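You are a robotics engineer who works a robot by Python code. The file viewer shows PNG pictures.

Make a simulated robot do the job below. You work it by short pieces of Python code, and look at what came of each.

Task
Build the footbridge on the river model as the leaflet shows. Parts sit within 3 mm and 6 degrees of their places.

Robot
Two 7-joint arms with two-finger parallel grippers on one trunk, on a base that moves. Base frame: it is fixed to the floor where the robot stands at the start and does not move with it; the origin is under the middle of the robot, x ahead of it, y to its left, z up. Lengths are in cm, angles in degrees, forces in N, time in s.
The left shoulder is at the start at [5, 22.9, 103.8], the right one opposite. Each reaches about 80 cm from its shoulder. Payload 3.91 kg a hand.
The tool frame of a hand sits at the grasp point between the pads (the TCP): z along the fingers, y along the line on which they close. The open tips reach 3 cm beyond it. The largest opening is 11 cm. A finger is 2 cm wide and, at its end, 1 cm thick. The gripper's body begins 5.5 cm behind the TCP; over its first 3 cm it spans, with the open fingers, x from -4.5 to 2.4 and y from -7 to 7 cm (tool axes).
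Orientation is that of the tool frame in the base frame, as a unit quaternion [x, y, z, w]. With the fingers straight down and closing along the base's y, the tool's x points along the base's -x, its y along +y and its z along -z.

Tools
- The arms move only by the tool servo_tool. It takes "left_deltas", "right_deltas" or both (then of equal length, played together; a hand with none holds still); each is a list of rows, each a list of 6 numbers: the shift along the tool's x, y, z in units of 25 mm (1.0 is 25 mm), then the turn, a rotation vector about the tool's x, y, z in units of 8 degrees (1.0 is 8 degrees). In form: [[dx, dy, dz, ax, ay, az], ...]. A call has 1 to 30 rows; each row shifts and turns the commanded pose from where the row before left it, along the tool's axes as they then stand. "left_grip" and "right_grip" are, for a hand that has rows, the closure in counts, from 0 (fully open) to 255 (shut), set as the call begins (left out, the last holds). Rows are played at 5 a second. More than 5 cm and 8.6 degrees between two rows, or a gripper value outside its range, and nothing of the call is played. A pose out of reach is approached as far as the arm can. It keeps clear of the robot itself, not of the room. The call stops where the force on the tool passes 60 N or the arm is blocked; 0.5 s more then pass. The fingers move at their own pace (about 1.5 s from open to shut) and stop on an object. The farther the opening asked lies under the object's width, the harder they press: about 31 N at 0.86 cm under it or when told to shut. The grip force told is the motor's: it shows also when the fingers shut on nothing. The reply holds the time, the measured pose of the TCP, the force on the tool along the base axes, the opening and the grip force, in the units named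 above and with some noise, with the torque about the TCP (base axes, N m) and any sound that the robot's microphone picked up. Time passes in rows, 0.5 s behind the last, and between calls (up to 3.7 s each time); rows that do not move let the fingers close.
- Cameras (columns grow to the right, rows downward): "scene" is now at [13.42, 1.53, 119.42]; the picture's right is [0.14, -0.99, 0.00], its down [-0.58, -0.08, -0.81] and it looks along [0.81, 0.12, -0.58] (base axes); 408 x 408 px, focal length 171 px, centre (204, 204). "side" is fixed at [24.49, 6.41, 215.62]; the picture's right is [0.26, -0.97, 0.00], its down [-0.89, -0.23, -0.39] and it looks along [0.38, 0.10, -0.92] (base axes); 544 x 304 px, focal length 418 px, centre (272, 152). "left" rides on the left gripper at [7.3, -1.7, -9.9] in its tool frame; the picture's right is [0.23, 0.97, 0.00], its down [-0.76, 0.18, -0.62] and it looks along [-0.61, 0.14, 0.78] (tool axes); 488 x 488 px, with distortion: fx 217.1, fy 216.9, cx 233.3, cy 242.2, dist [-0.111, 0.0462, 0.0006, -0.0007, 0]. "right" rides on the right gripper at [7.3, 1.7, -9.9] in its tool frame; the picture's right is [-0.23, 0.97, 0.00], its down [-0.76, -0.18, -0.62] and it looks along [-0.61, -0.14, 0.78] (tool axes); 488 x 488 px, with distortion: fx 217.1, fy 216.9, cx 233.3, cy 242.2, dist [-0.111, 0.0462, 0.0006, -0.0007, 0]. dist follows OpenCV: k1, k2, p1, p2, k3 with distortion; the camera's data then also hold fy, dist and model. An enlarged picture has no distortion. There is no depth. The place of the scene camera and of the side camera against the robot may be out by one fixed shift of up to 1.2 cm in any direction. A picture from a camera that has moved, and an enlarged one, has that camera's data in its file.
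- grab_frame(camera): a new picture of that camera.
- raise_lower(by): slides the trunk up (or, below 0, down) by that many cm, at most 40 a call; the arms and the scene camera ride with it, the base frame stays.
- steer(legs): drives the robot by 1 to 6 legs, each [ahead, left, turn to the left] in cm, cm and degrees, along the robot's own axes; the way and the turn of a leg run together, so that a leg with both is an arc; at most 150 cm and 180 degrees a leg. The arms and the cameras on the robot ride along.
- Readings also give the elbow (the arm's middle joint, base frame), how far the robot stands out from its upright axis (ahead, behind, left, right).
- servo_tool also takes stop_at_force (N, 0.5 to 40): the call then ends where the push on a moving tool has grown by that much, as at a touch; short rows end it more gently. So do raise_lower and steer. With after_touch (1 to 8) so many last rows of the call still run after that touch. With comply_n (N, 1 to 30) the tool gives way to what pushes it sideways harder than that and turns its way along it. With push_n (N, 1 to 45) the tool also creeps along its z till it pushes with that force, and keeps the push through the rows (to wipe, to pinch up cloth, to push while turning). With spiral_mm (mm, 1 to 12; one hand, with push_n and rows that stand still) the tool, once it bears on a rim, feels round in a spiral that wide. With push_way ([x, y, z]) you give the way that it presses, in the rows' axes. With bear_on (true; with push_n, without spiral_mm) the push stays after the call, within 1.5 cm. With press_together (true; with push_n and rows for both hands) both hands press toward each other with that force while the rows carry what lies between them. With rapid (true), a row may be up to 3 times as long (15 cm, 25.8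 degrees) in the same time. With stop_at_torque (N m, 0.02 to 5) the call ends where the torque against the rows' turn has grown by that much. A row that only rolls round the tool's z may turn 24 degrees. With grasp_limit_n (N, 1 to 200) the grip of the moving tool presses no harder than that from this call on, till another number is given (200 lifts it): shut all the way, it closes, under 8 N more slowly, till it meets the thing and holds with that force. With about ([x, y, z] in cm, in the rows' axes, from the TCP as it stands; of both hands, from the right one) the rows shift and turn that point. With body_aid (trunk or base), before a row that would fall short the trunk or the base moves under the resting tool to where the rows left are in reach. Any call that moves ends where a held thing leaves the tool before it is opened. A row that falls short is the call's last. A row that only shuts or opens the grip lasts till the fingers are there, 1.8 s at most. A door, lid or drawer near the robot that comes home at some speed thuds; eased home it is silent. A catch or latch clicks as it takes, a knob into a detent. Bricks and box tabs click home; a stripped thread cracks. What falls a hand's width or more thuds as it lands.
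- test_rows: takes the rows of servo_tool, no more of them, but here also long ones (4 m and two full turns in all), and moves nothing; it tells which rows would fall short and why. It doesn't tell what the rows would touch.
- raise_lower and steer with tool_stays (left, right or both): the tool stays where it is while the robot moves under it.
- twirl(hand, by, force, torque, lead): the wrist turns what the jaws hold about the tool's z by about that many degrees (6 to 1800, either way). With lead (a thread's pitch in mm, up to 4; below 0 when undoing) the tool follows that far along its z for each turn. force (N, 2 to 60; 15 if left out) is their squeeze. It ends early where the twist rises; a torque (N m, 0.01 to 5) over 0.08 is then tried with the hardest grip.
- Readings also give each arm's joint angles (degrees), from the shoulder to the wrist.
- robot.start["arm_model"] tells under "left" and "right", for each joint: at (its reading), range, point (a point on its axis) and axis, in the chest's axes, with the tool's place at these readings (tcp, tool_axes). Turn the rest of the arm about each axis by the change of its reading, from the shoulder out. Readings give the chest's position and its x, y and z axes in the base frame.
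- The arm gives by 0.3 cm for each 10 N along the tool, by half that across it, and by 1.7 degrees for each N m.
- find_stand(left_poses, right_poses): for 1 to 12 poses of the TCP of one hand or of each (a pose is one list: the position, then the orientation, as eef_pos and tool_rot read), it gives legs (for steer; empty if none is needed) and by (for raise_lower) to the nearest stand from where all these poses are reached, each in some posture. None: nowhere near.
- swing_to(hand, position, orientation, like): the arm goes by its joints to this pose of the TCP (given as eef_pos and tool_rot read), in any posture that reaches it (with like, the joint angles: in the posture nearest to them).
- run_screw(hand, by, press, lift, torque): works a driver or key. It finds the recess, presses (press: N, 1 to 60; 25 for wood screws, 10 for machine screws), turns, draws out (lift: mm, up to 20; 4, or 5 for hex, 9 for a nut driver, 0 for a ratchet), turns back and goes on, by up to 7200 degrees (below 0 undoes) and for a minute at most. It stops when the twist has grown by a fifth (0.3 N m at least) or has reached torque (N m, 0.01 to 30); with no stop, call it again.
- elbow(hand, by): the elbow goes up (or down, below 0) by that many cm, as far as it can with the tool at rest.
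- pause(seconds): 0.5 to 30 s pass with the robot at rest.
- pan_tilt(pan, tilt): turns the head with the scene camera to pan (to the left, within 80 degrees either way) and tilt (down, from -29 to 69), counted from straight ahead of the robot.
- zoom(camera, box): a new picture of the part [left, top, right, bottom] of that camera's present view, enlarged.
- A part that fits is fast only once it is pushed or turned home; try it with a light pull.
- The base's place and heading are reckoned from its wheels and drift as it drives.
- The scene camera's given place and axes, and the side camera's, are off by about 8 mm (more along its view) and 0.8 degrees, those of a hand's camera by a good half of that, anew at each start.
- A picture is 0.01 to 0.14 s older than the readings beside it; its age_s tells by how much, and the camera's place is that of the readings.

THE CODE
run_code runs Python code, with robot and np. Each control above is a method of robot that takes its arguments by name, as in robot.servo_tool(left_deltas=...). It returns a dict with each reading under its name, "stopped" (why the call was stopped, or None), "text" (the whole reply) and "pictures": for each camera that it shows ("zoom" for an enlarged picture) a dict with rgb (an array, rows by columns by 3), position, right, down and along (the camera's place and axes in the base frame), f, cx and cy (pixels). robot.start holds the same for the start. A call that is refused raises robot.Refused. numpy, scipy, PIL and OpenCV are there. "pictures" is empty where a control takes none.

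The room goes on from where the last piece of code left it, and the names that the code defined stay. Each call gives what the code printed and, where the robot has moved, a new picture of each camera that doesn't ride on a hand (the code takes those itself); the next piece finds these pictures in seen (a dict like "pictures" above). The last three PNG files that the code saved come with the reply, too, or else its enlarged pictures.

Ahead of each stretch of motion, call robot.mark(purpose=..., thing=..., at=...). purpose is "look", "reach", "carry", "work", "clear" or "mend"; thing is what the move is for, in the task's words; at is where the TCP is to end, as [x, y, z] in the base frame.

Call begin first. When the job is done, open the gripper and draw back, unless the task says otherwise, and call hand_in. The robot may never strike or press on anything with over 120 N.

Request:
begin()

```text
The code runs in /workdir/runs/start0.
t: 0.0
left_eef_pos: [38.83, 26.86, 113.72]
left_tool_rot: [-0.001, 1.0, 0.0, -0.001]
left_ft_force: [-0.8, 0.0, -0.6]
left_wrist_torque: [-0.02, -0.05, -0.03]
left_finger_gap: 11.01
left_gripper_force: 0.0
left_joint angles: [-15.8, 140.4, 39.7, 93.6, 139.3, -97.7, 32.4]
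left_elbow: [13.26, 41.51, 127.37]
right_eef_pos: [41.05, -7.26, 115.43]
right_tool_rot: [0.0, 1.0, 0.0, -0.001]
right_ft_force: [0.5, -0.5, 0.3]
right_wrist_torque: [0.03, -0.01, -0.02]
right_finger_gap: 11.0
right_gripper_force: 0.0
right_joint angles: [124.0, 19.7, -80.3, 78.4, -60.1, 115.2, -111.6]
right_elbow: [29.62, -31.64, 120.93]
trunk travel left (down, up): [-25.8, 24.5]
robot x, y, heading: [-0.04, 0.31, 0.1]
stands out: [45.5, 29.5, 49.1, 38.2]
chest position: [-0.02, -0.01, 103.68]
chest axes: [[1.0, 0.0, 0.0], [0.0, 1.0, 0.0], [0.0, 0.0, 1.0]]
head pan, tilt: [8.3, 35.6]
at 0 s; pictures: scene, side
```

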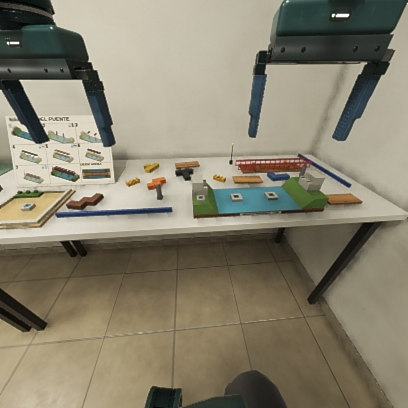

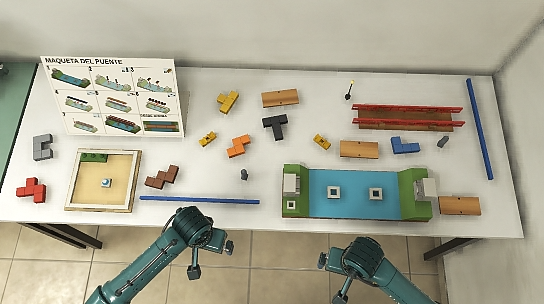

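```python
from PIL import Image
import cv2
print(robot.start.keys())
def save(p,name,scale=1):
    im=Image.fromarray(np.asarray(p['rgb']).astype(np.uint8))
    if scale!=1: im=im.resize((int(im.width*scale),int(im.height*scale)),Image.LANCZOS)
    im.save(name)
r=robot.zoom(camera='side',box=[35,50,195,140])
p=r['pictures']['zoom']; print(p['rgb'].shape,{k:v for k,v in p.items() if k!='rgb'})
save(p,'a.png',2)
r=robot.zoom(camera='scene',box=[0,100,120,200])
p=r['pictures']['zoom']; print(p['rgb'].shape,{k:v for k,v in p.items() if k!='rgb'})
save(p,'b.png',2)
print(r['text'])
```

```text
dict_keys(['stopped', 'text', 't', 'left_eef_pos', 'left_tool_rot', 'left_ft_force', 'left_wrist_torque', 'left_finger_gap', 'left_gripper_force', 'left_joint angles', 'left_elbow', 'right_eef_pos', 'right_tool_rot', 'right_ft_force', 'right_wrist_torque', 'right_finger_gap', 'right_gripper_force', 'right_joint angles', 'right_elbow', 'trunk travel left (down, up)', 'robot x, y, heading', 'stands out', 'chest position', 'chest axes', 'head pan, tilt', 'pictures', 'arm_model'])
(304, 544, 3) {'position': array([ 24.49,   6.41, 215.62]), 'right': array([ 0.255 , -0.9669,  0.    ]), 'down': array([-0.8889, -0.2344, -0.3936]), 'along': array([ 0.3806,  0.1004, -0.9193]), 'f': 1410.6, 'cx': 802.3, 'cy': 344.5, 'age_s': 0.093}
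(408, 408, 3) {'position': array([ 13.42,   1.53, 119.42]), 'right': array([ 0.1445, -0.9895,  0.    ]), 'down': array([-0.5754, -0.084 , -0.8135]), 'along': array([ 0.805 ,  0.1175, -0.5815]), 'f': 580.5, 'cx': 693.6, 'cy': 387.6, 'age_s': 0.029}
3.40 times; it has an f, cx and cy of its own
at 0 s; pictures: a.png, b.png
```

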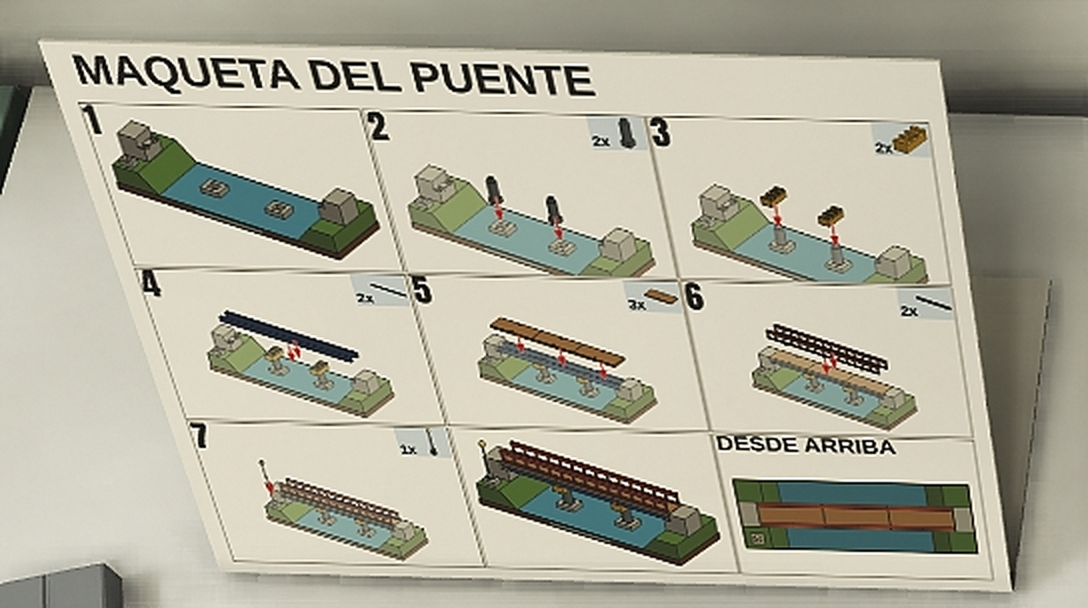

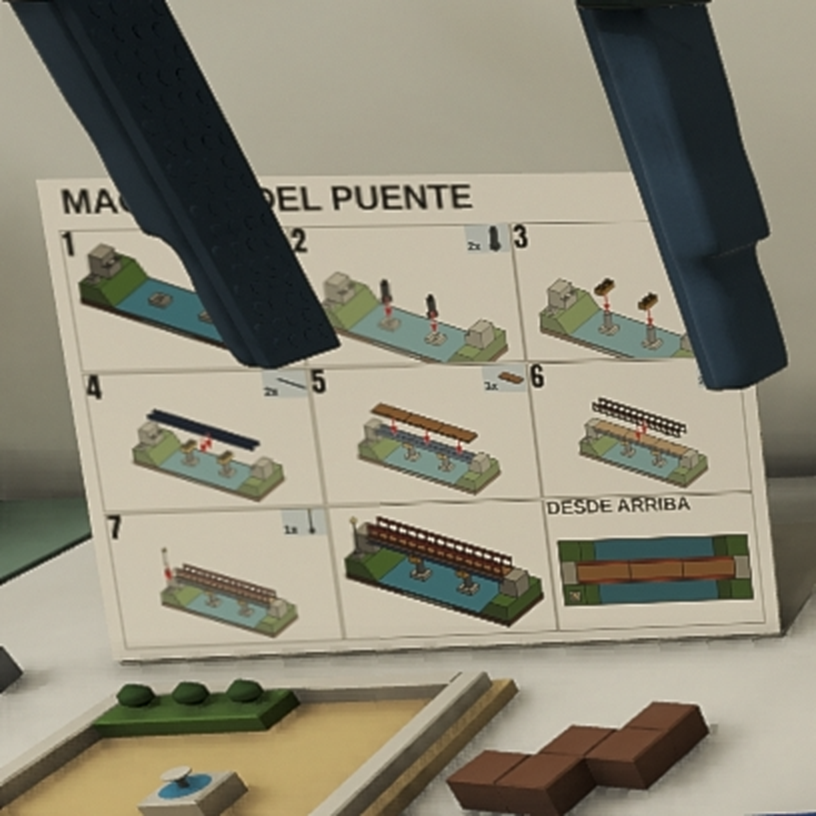

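```python
def zs(cam,box,name,scale=2):
    r=robot.zoom(camera=cam,box=box)
    p=r['pictures']['zoom']
    if name: save(p,name,scale)
    return p
zs('side',[45,62,135,92+20],'a.png',3);
zs('side',[95,62,185,112],'b.png',3);
zs('side',[65,88,155,138],'c.png',3);
```

```text
at 0 s; pictures: a.png, b.png, c.png
```

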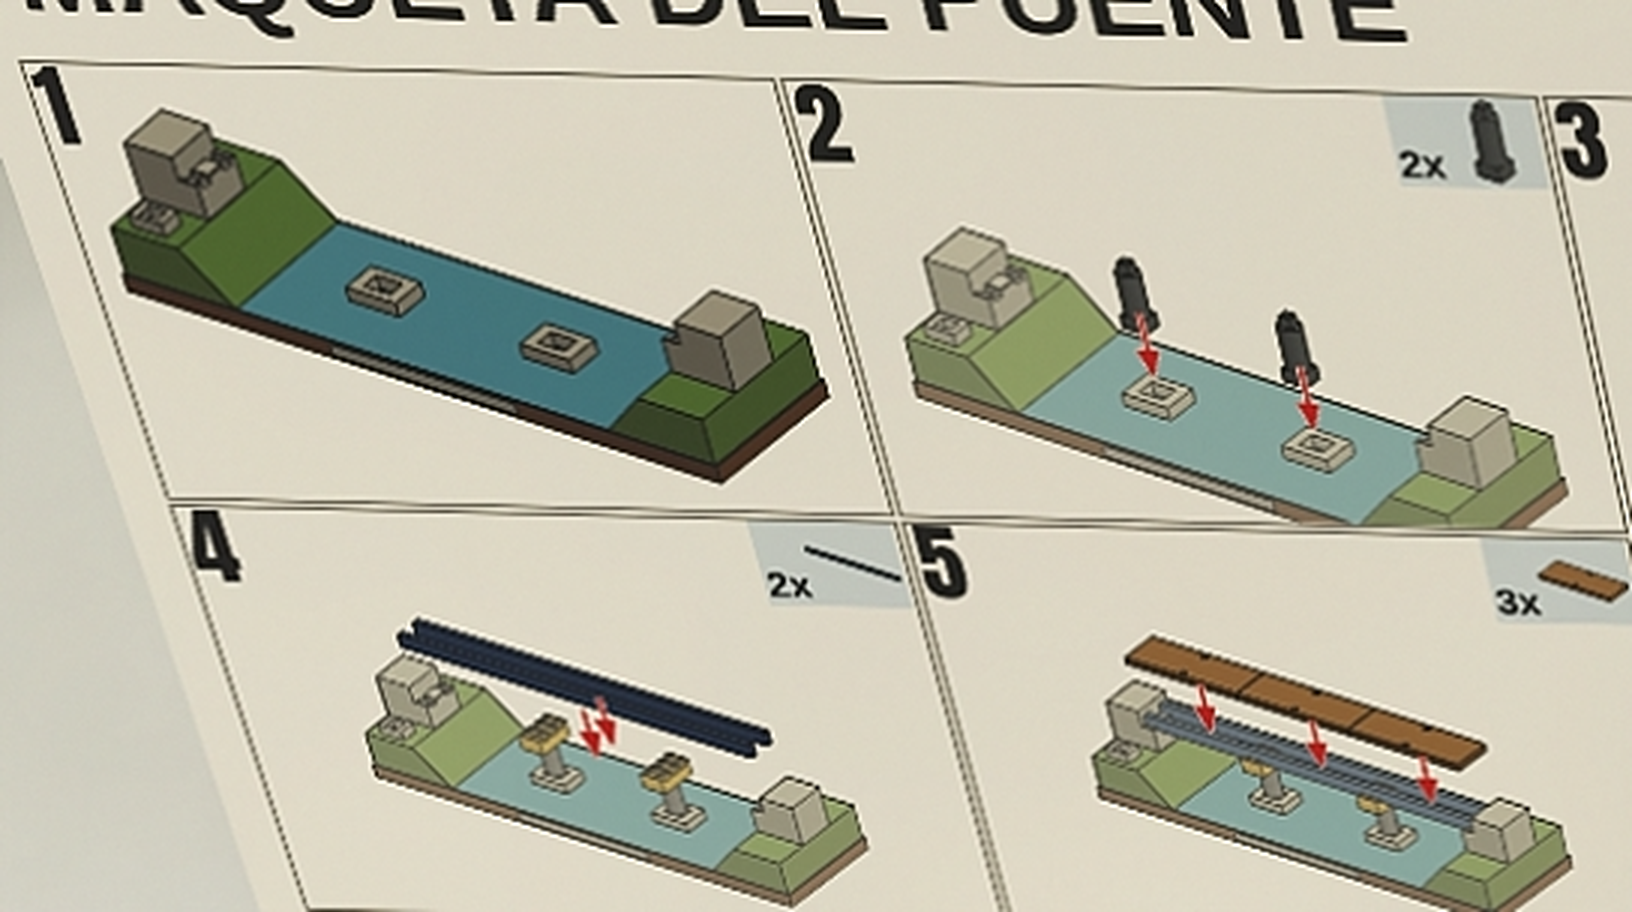

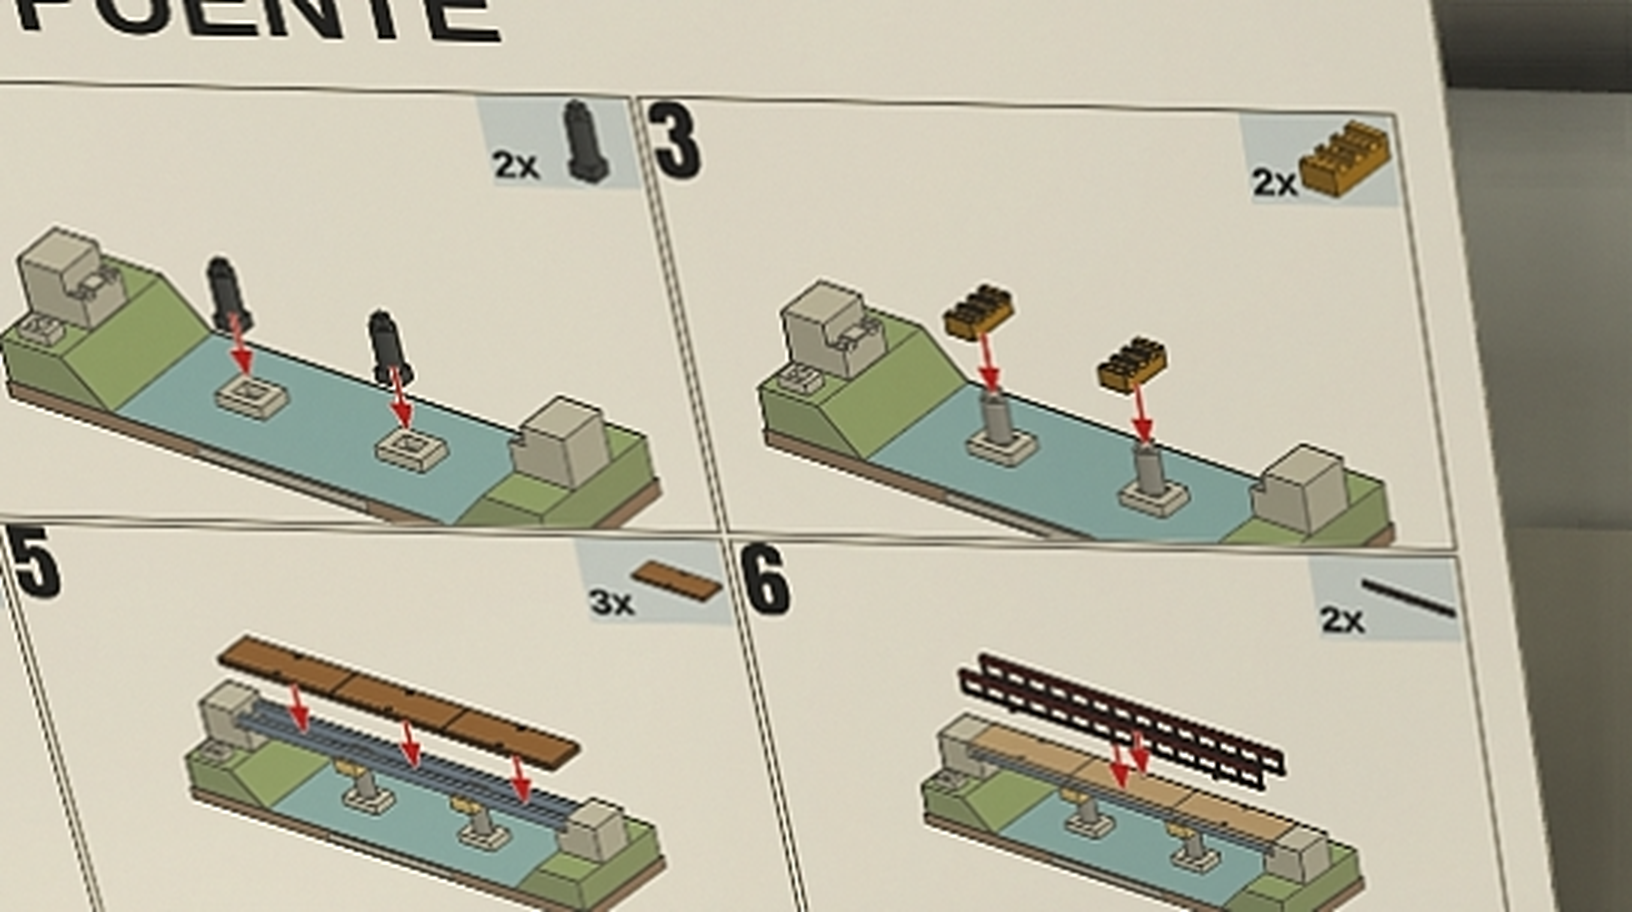

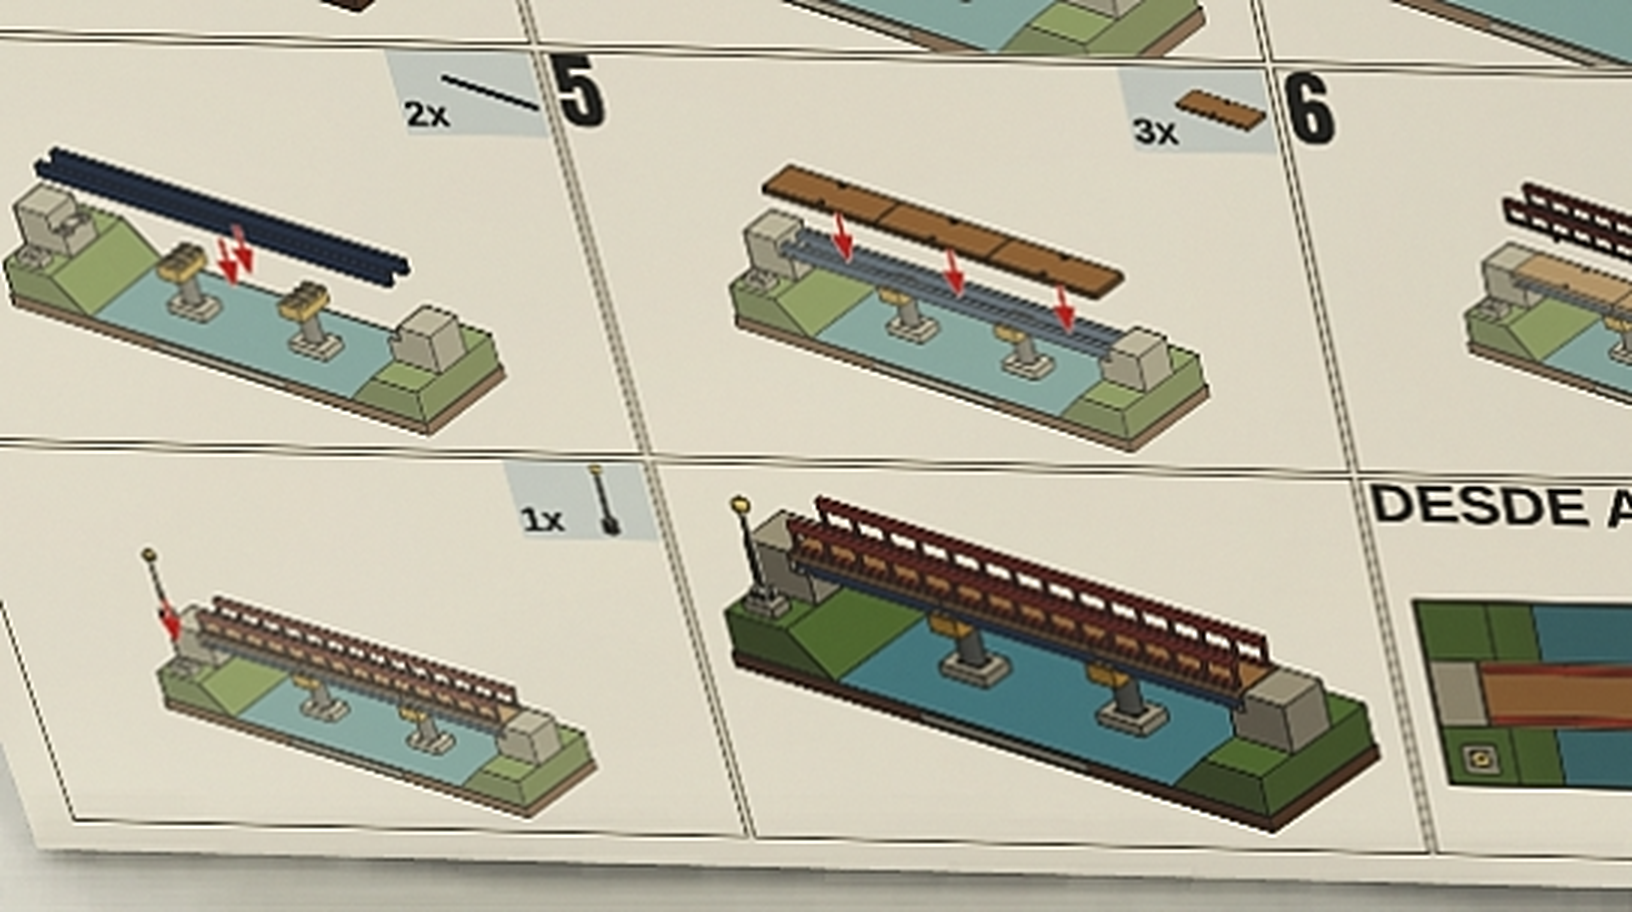

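```python
zs('side',[100,90,190,140],'a.png',3);
zs('side',[270,140,450,240],'b.png',3);
zs('side',[330,70,510,170],'c.png',3);
```

```text
at 0 s; pictures: a.png, b.png, c.png
```

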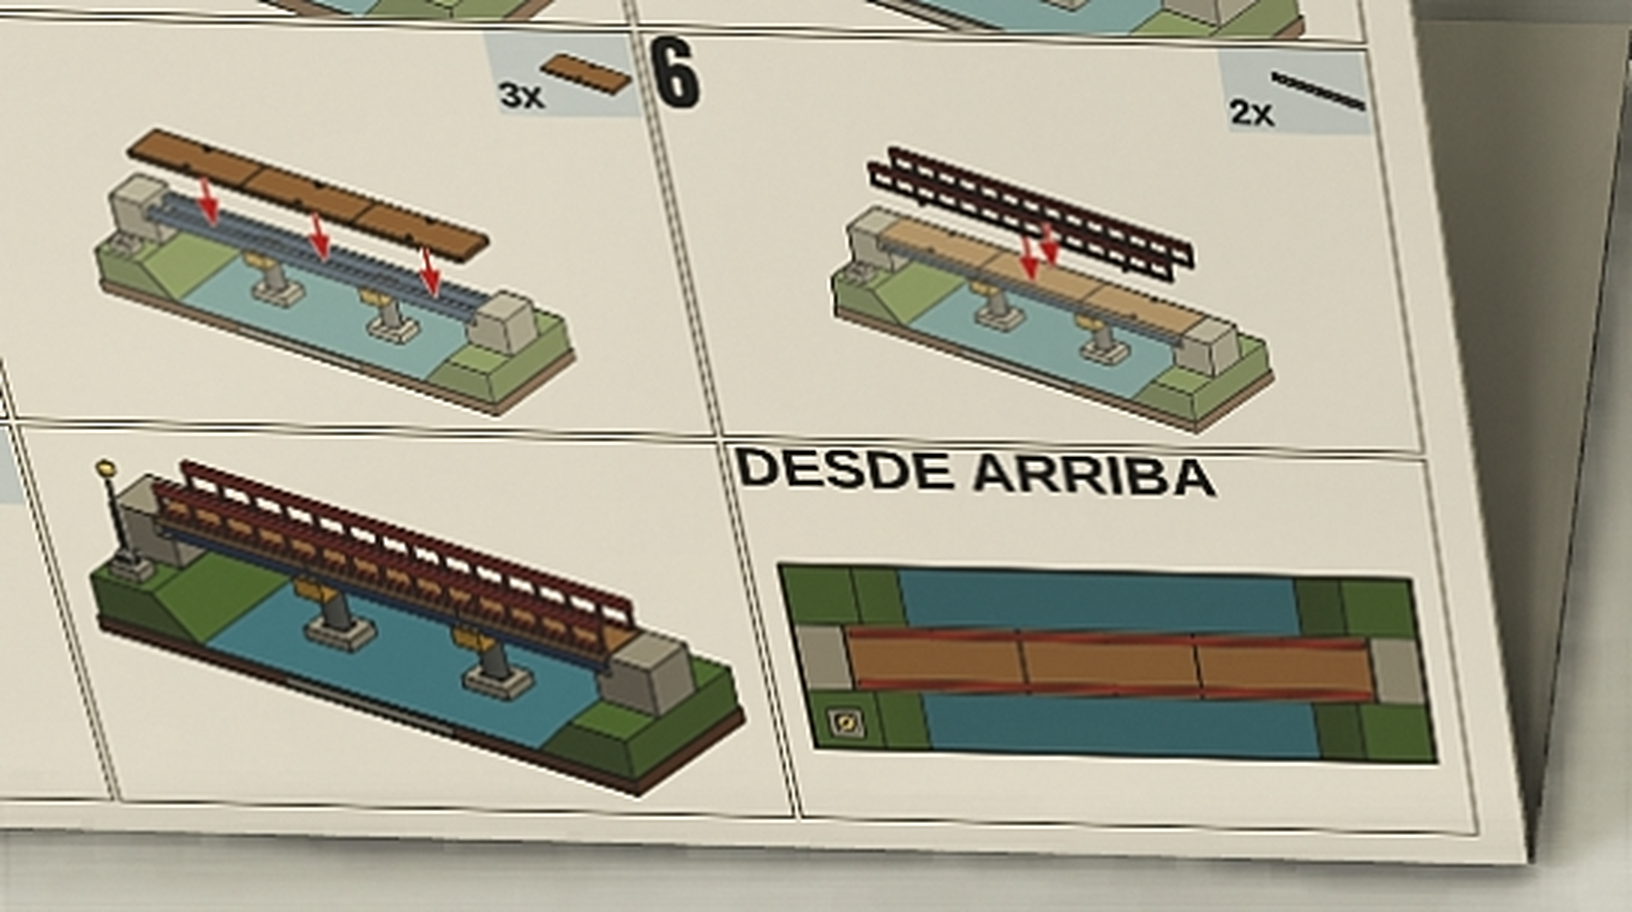

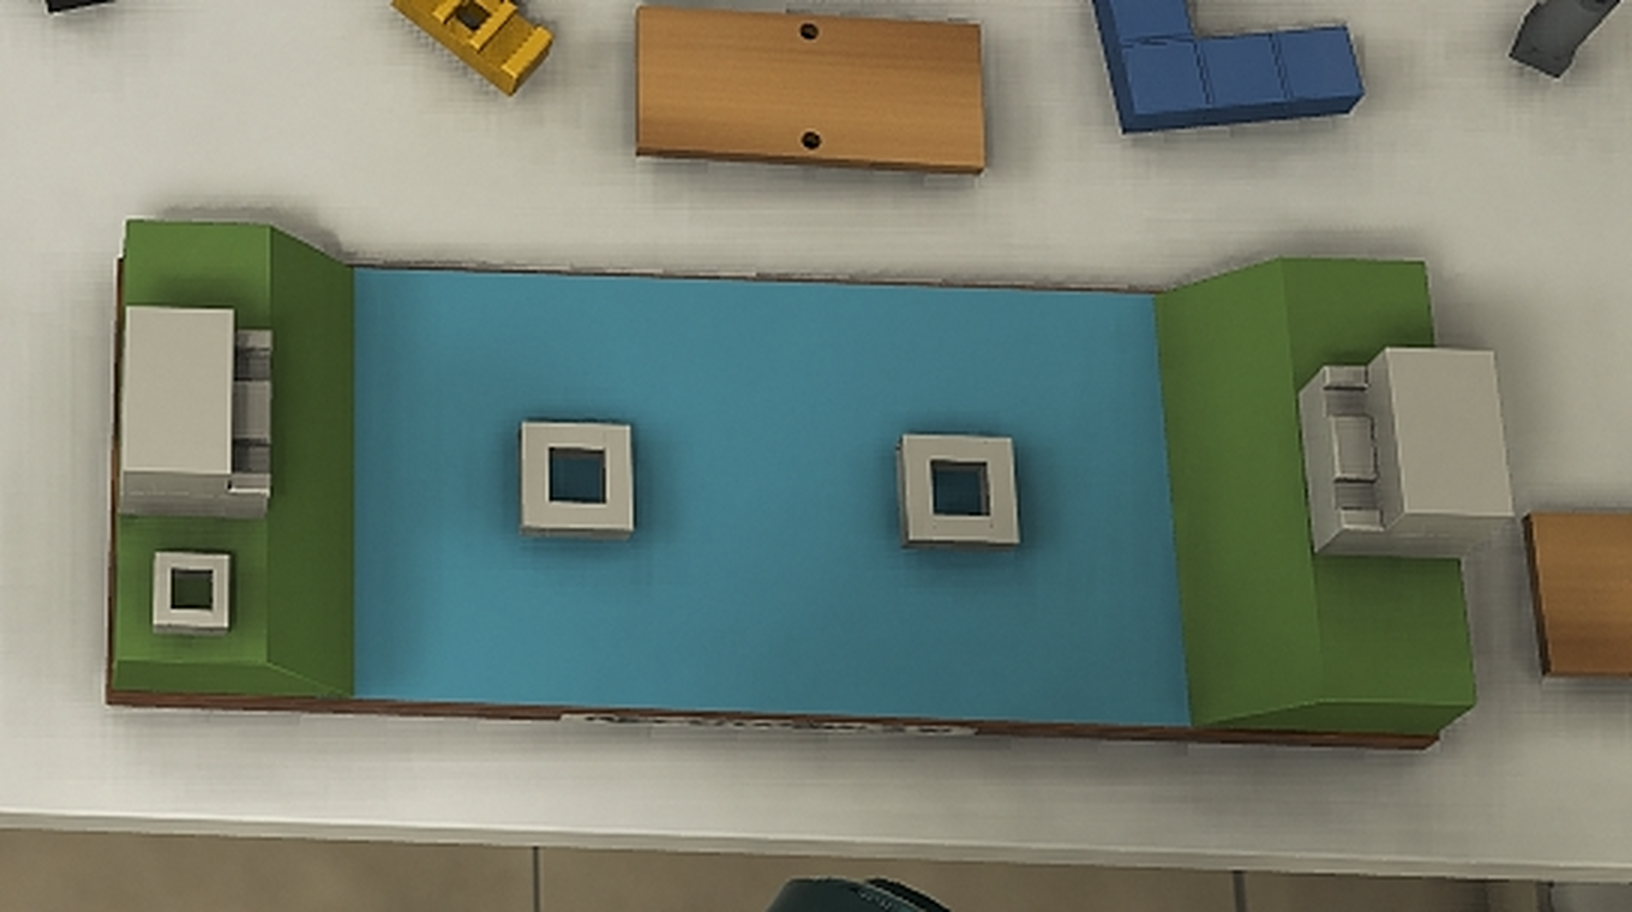

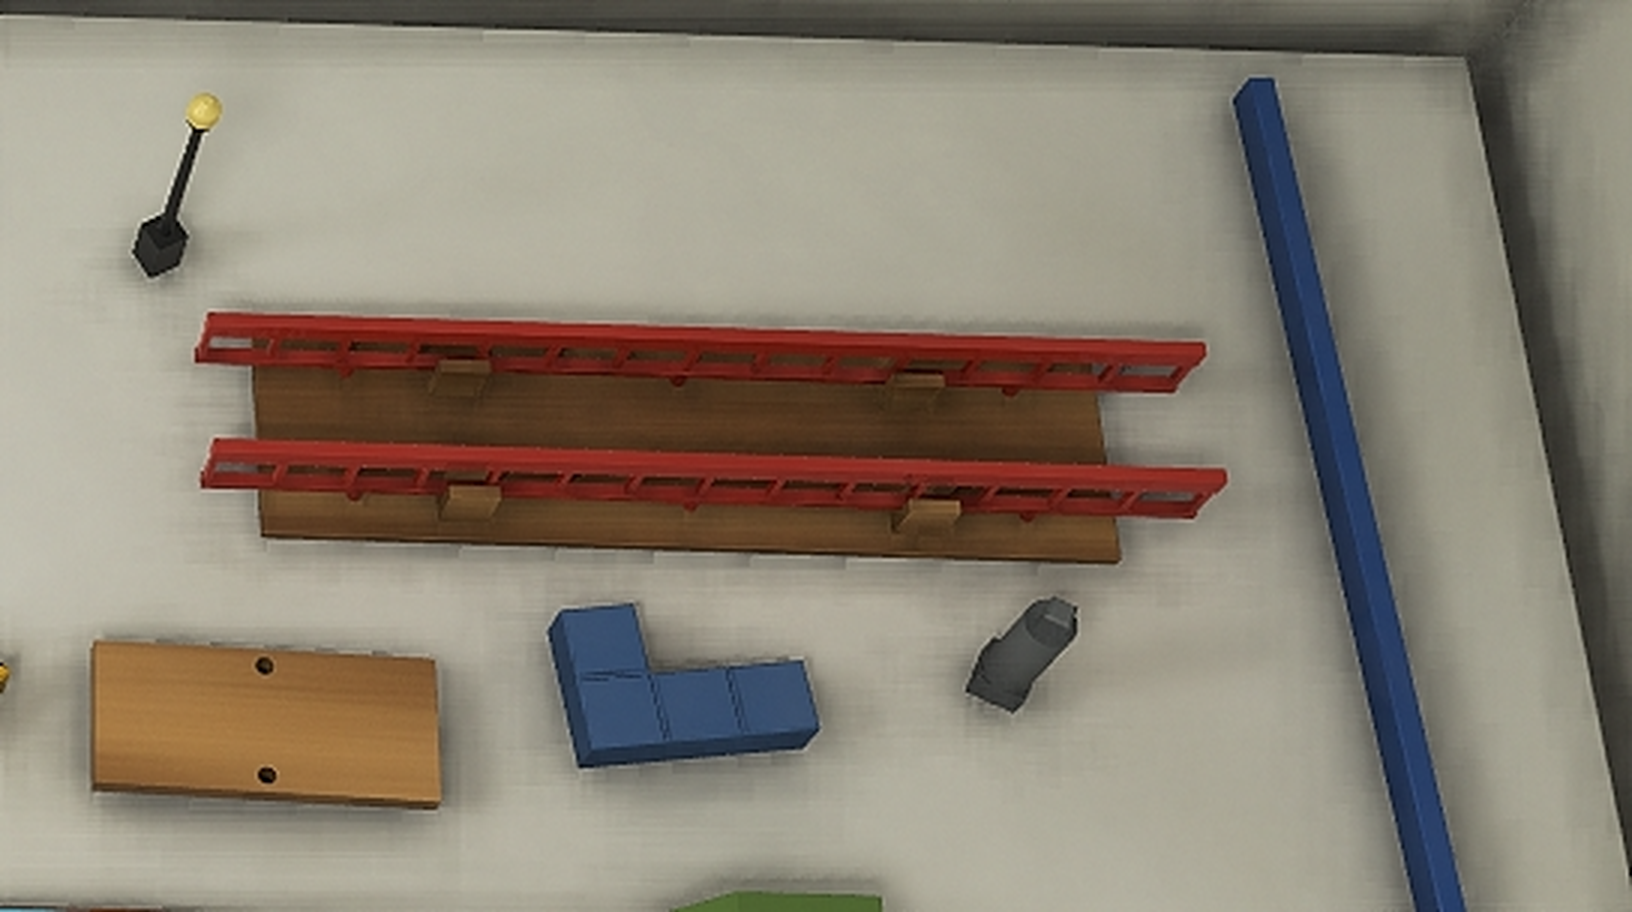

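```python
zs('side',[180,80,360,180],'a.png',3);
zs('side',[130,140,310,240],'b.png',3);
zs('scene',[180,120,370,230],'c.png',4);
```

```text
at 0 s; pictures: a.png, b.png, c.png
```

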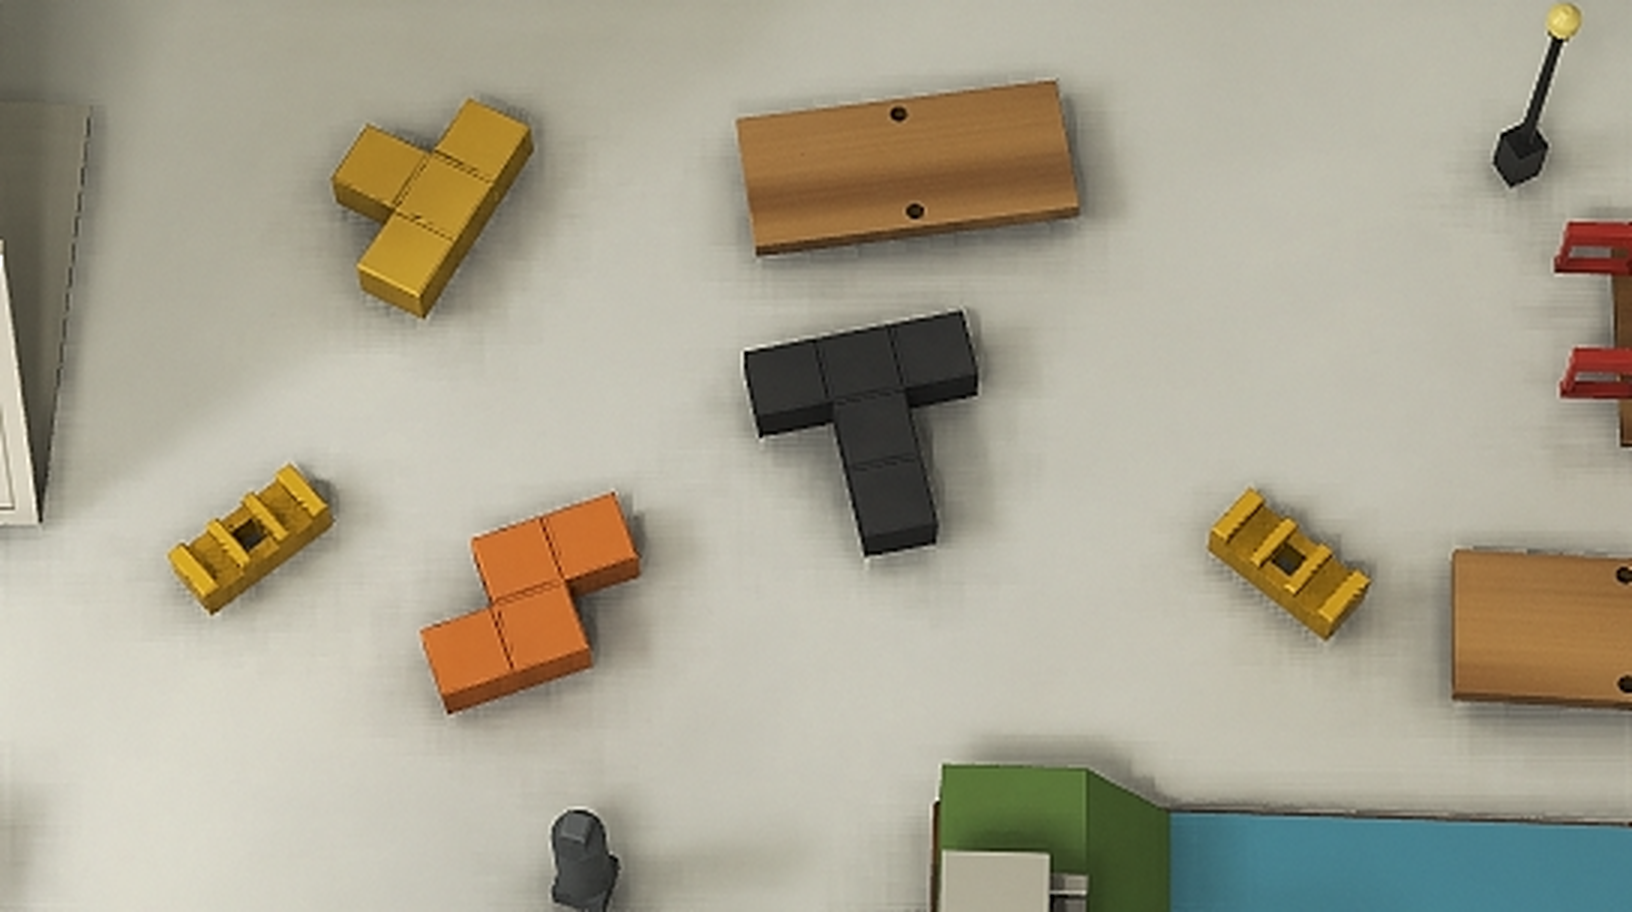

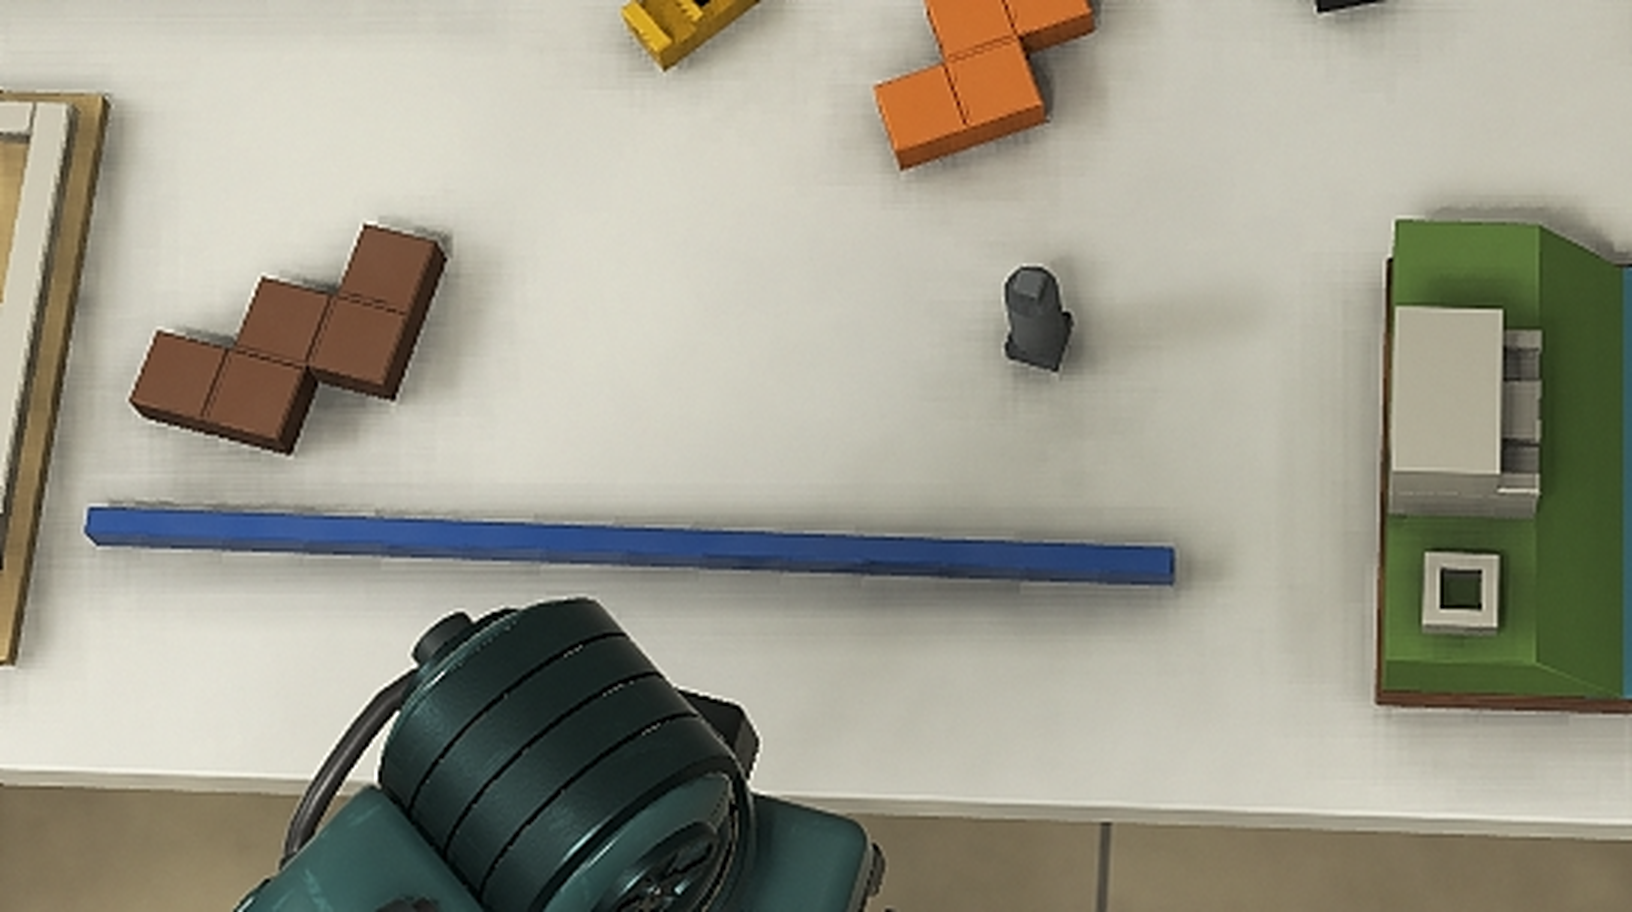

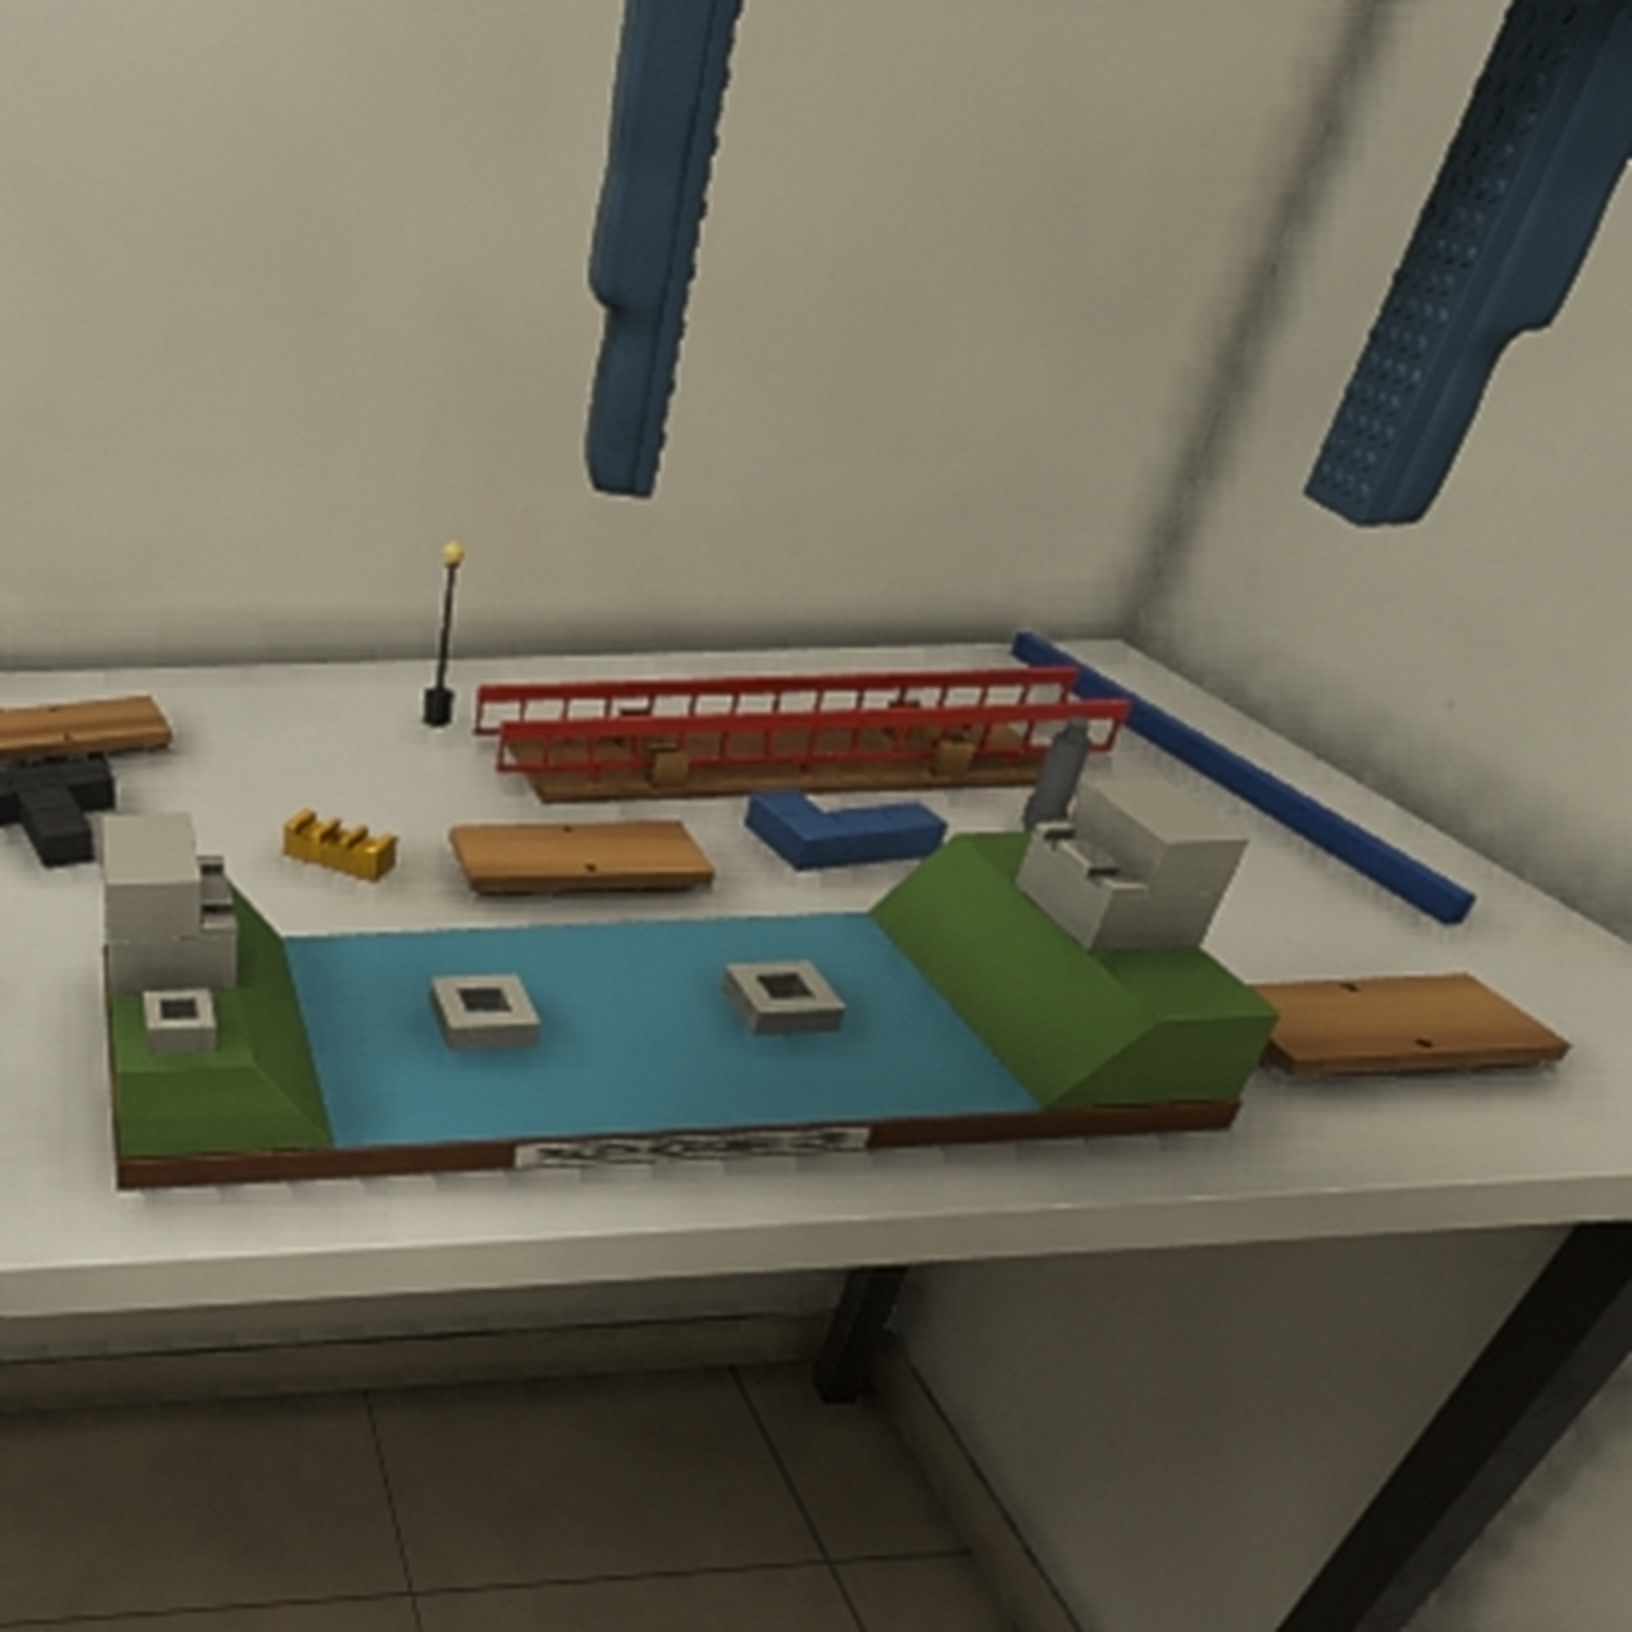

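```python
import json
for c,n in (('left','a.png'),('right','b.png')):
    r=robot.grab_frame(camera=c); p=r['pictures'][c]; save(p,n,2)
    print({k:v for k,v in p.items() if k!='rgb'})
print(robot.start['arm_model'])
print([m for m in dir(robot) if not m.startswith('_')])
```

```text
{'position': array([ 31.48,  25.32, 123.61]), 'right': array([-2.265e-01,  9.740e-01,  7.000e-04]), 'down': array([0.7621, 0.1767, 0.623 ]), 'along': array([ 0.6066,  0.1416, -0.7823]), 'f': 217.1, 'cx': 233.3, 'cy': 242.2, 'fy': 216.9, 'dist': array([-0.111 ,  0.0462,  0.0006, -0.0007,  0.    ]), 'model': 'radial', 'age_s': 0.034}
{'position': array([ 33.59,  -5.58, 125.34]), 'right': array([0.2281, 0.9737, 0.0017]), 'down': array([ 0.7617, -0.1796,  0.6225]), 'along': array([ 0.6065, -0.1407, -0.7826]), 'f': 217.1, 'cx': 233.3, 'cy': 242.2, 'fy': 216.9, 'dist': array([-0.111 ,  0.0462,  0.0006, -0.0007,  0.    ]), 'model': 'radial', 'age_s': 0.053}
{'left': {'at': [-15.76, 140.4, 39.66, 93.62, 139.33, -97.73, 32.41], 'range': [[-66.0, 170.0], [-23.0, 147.0], [-147.0, 147.0], [2.0, 144.0], [-164.0, 164.0], [-115.0, 115.0], [-172.0, 172.0]], 'point': [[5.0, 16.46, 0.0], [5.0, 22.9, 0.0], [6.95, 28.83, 6.9], [13.19, 41.68, 23.35], [21.75, 37.79, 26.15], [38.81, 26.95, 28.91], [38.81, 26.95, 23.41]], 'axis': [[0.0, -1.0, 0.0], [0.9624, 0.0, -0.2716], [-0.2093, -0.6374, -0.7416], [0.4809, 0.5932, -0.6456], [-0.8365, 0.5311, -0.1351], [-0.536, -0.8442, -0.0001], [-0.0005, 0.0002, 1.0]], 'slides': [False, False, False, False, False, False, False], 'tcp': [38.82, 26.95, 9.91], 'tool_axes': [[-1.0, -0.0001, -0.0005], [-0.0001, 1.0, -0.0002], [0.0005, -0.0002, -1.0]]}, 'right': {'at': [124.02, 19.72, -80.25, 78.43, -60.12, 115.16, -111.58], 'range': [[-66.0, 170.0], [-23.0, 147.0], [-147.0, 147.0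], [2.0, 144.0], [-164.0, 164.0], [-115.0, 115.0], [-172.0, 172.0]], 'point': [[5.0, -16.46, 0.0], [5.0, -22.9, 0.0], [12.26, -26.04, 4.9], [29.55, -31.5, 16.98], [34.21, -24.46, 21.96], [41.02, -7.3, 30.64], [41.02, -7.3, 25.14]], 'axis': [[0.0, -1.0, 0.0], [0.5594, 0.0, -0.8289], [0.7803, -0.3373, 0.5266], [-0.5987, -0.1594, 0.785], [0.3337, 0.8413, 0.4253], [-0.9296, 0.3686, 0.0004], [-0.0003, 0.0003, -1.0]], 'slides': [False, False, False, False, False, False, False], 'tcp': [41.01, -7.29, 11.64], 'tool_axes': [[-1.0, 0.0008, 0.0003], [0.0008, 1.0, 0.0003], [-0.0003, 0.0003, -1.0]]}}
['Refused', 'start']
at 0 s; pictures: a.png, b.png
```

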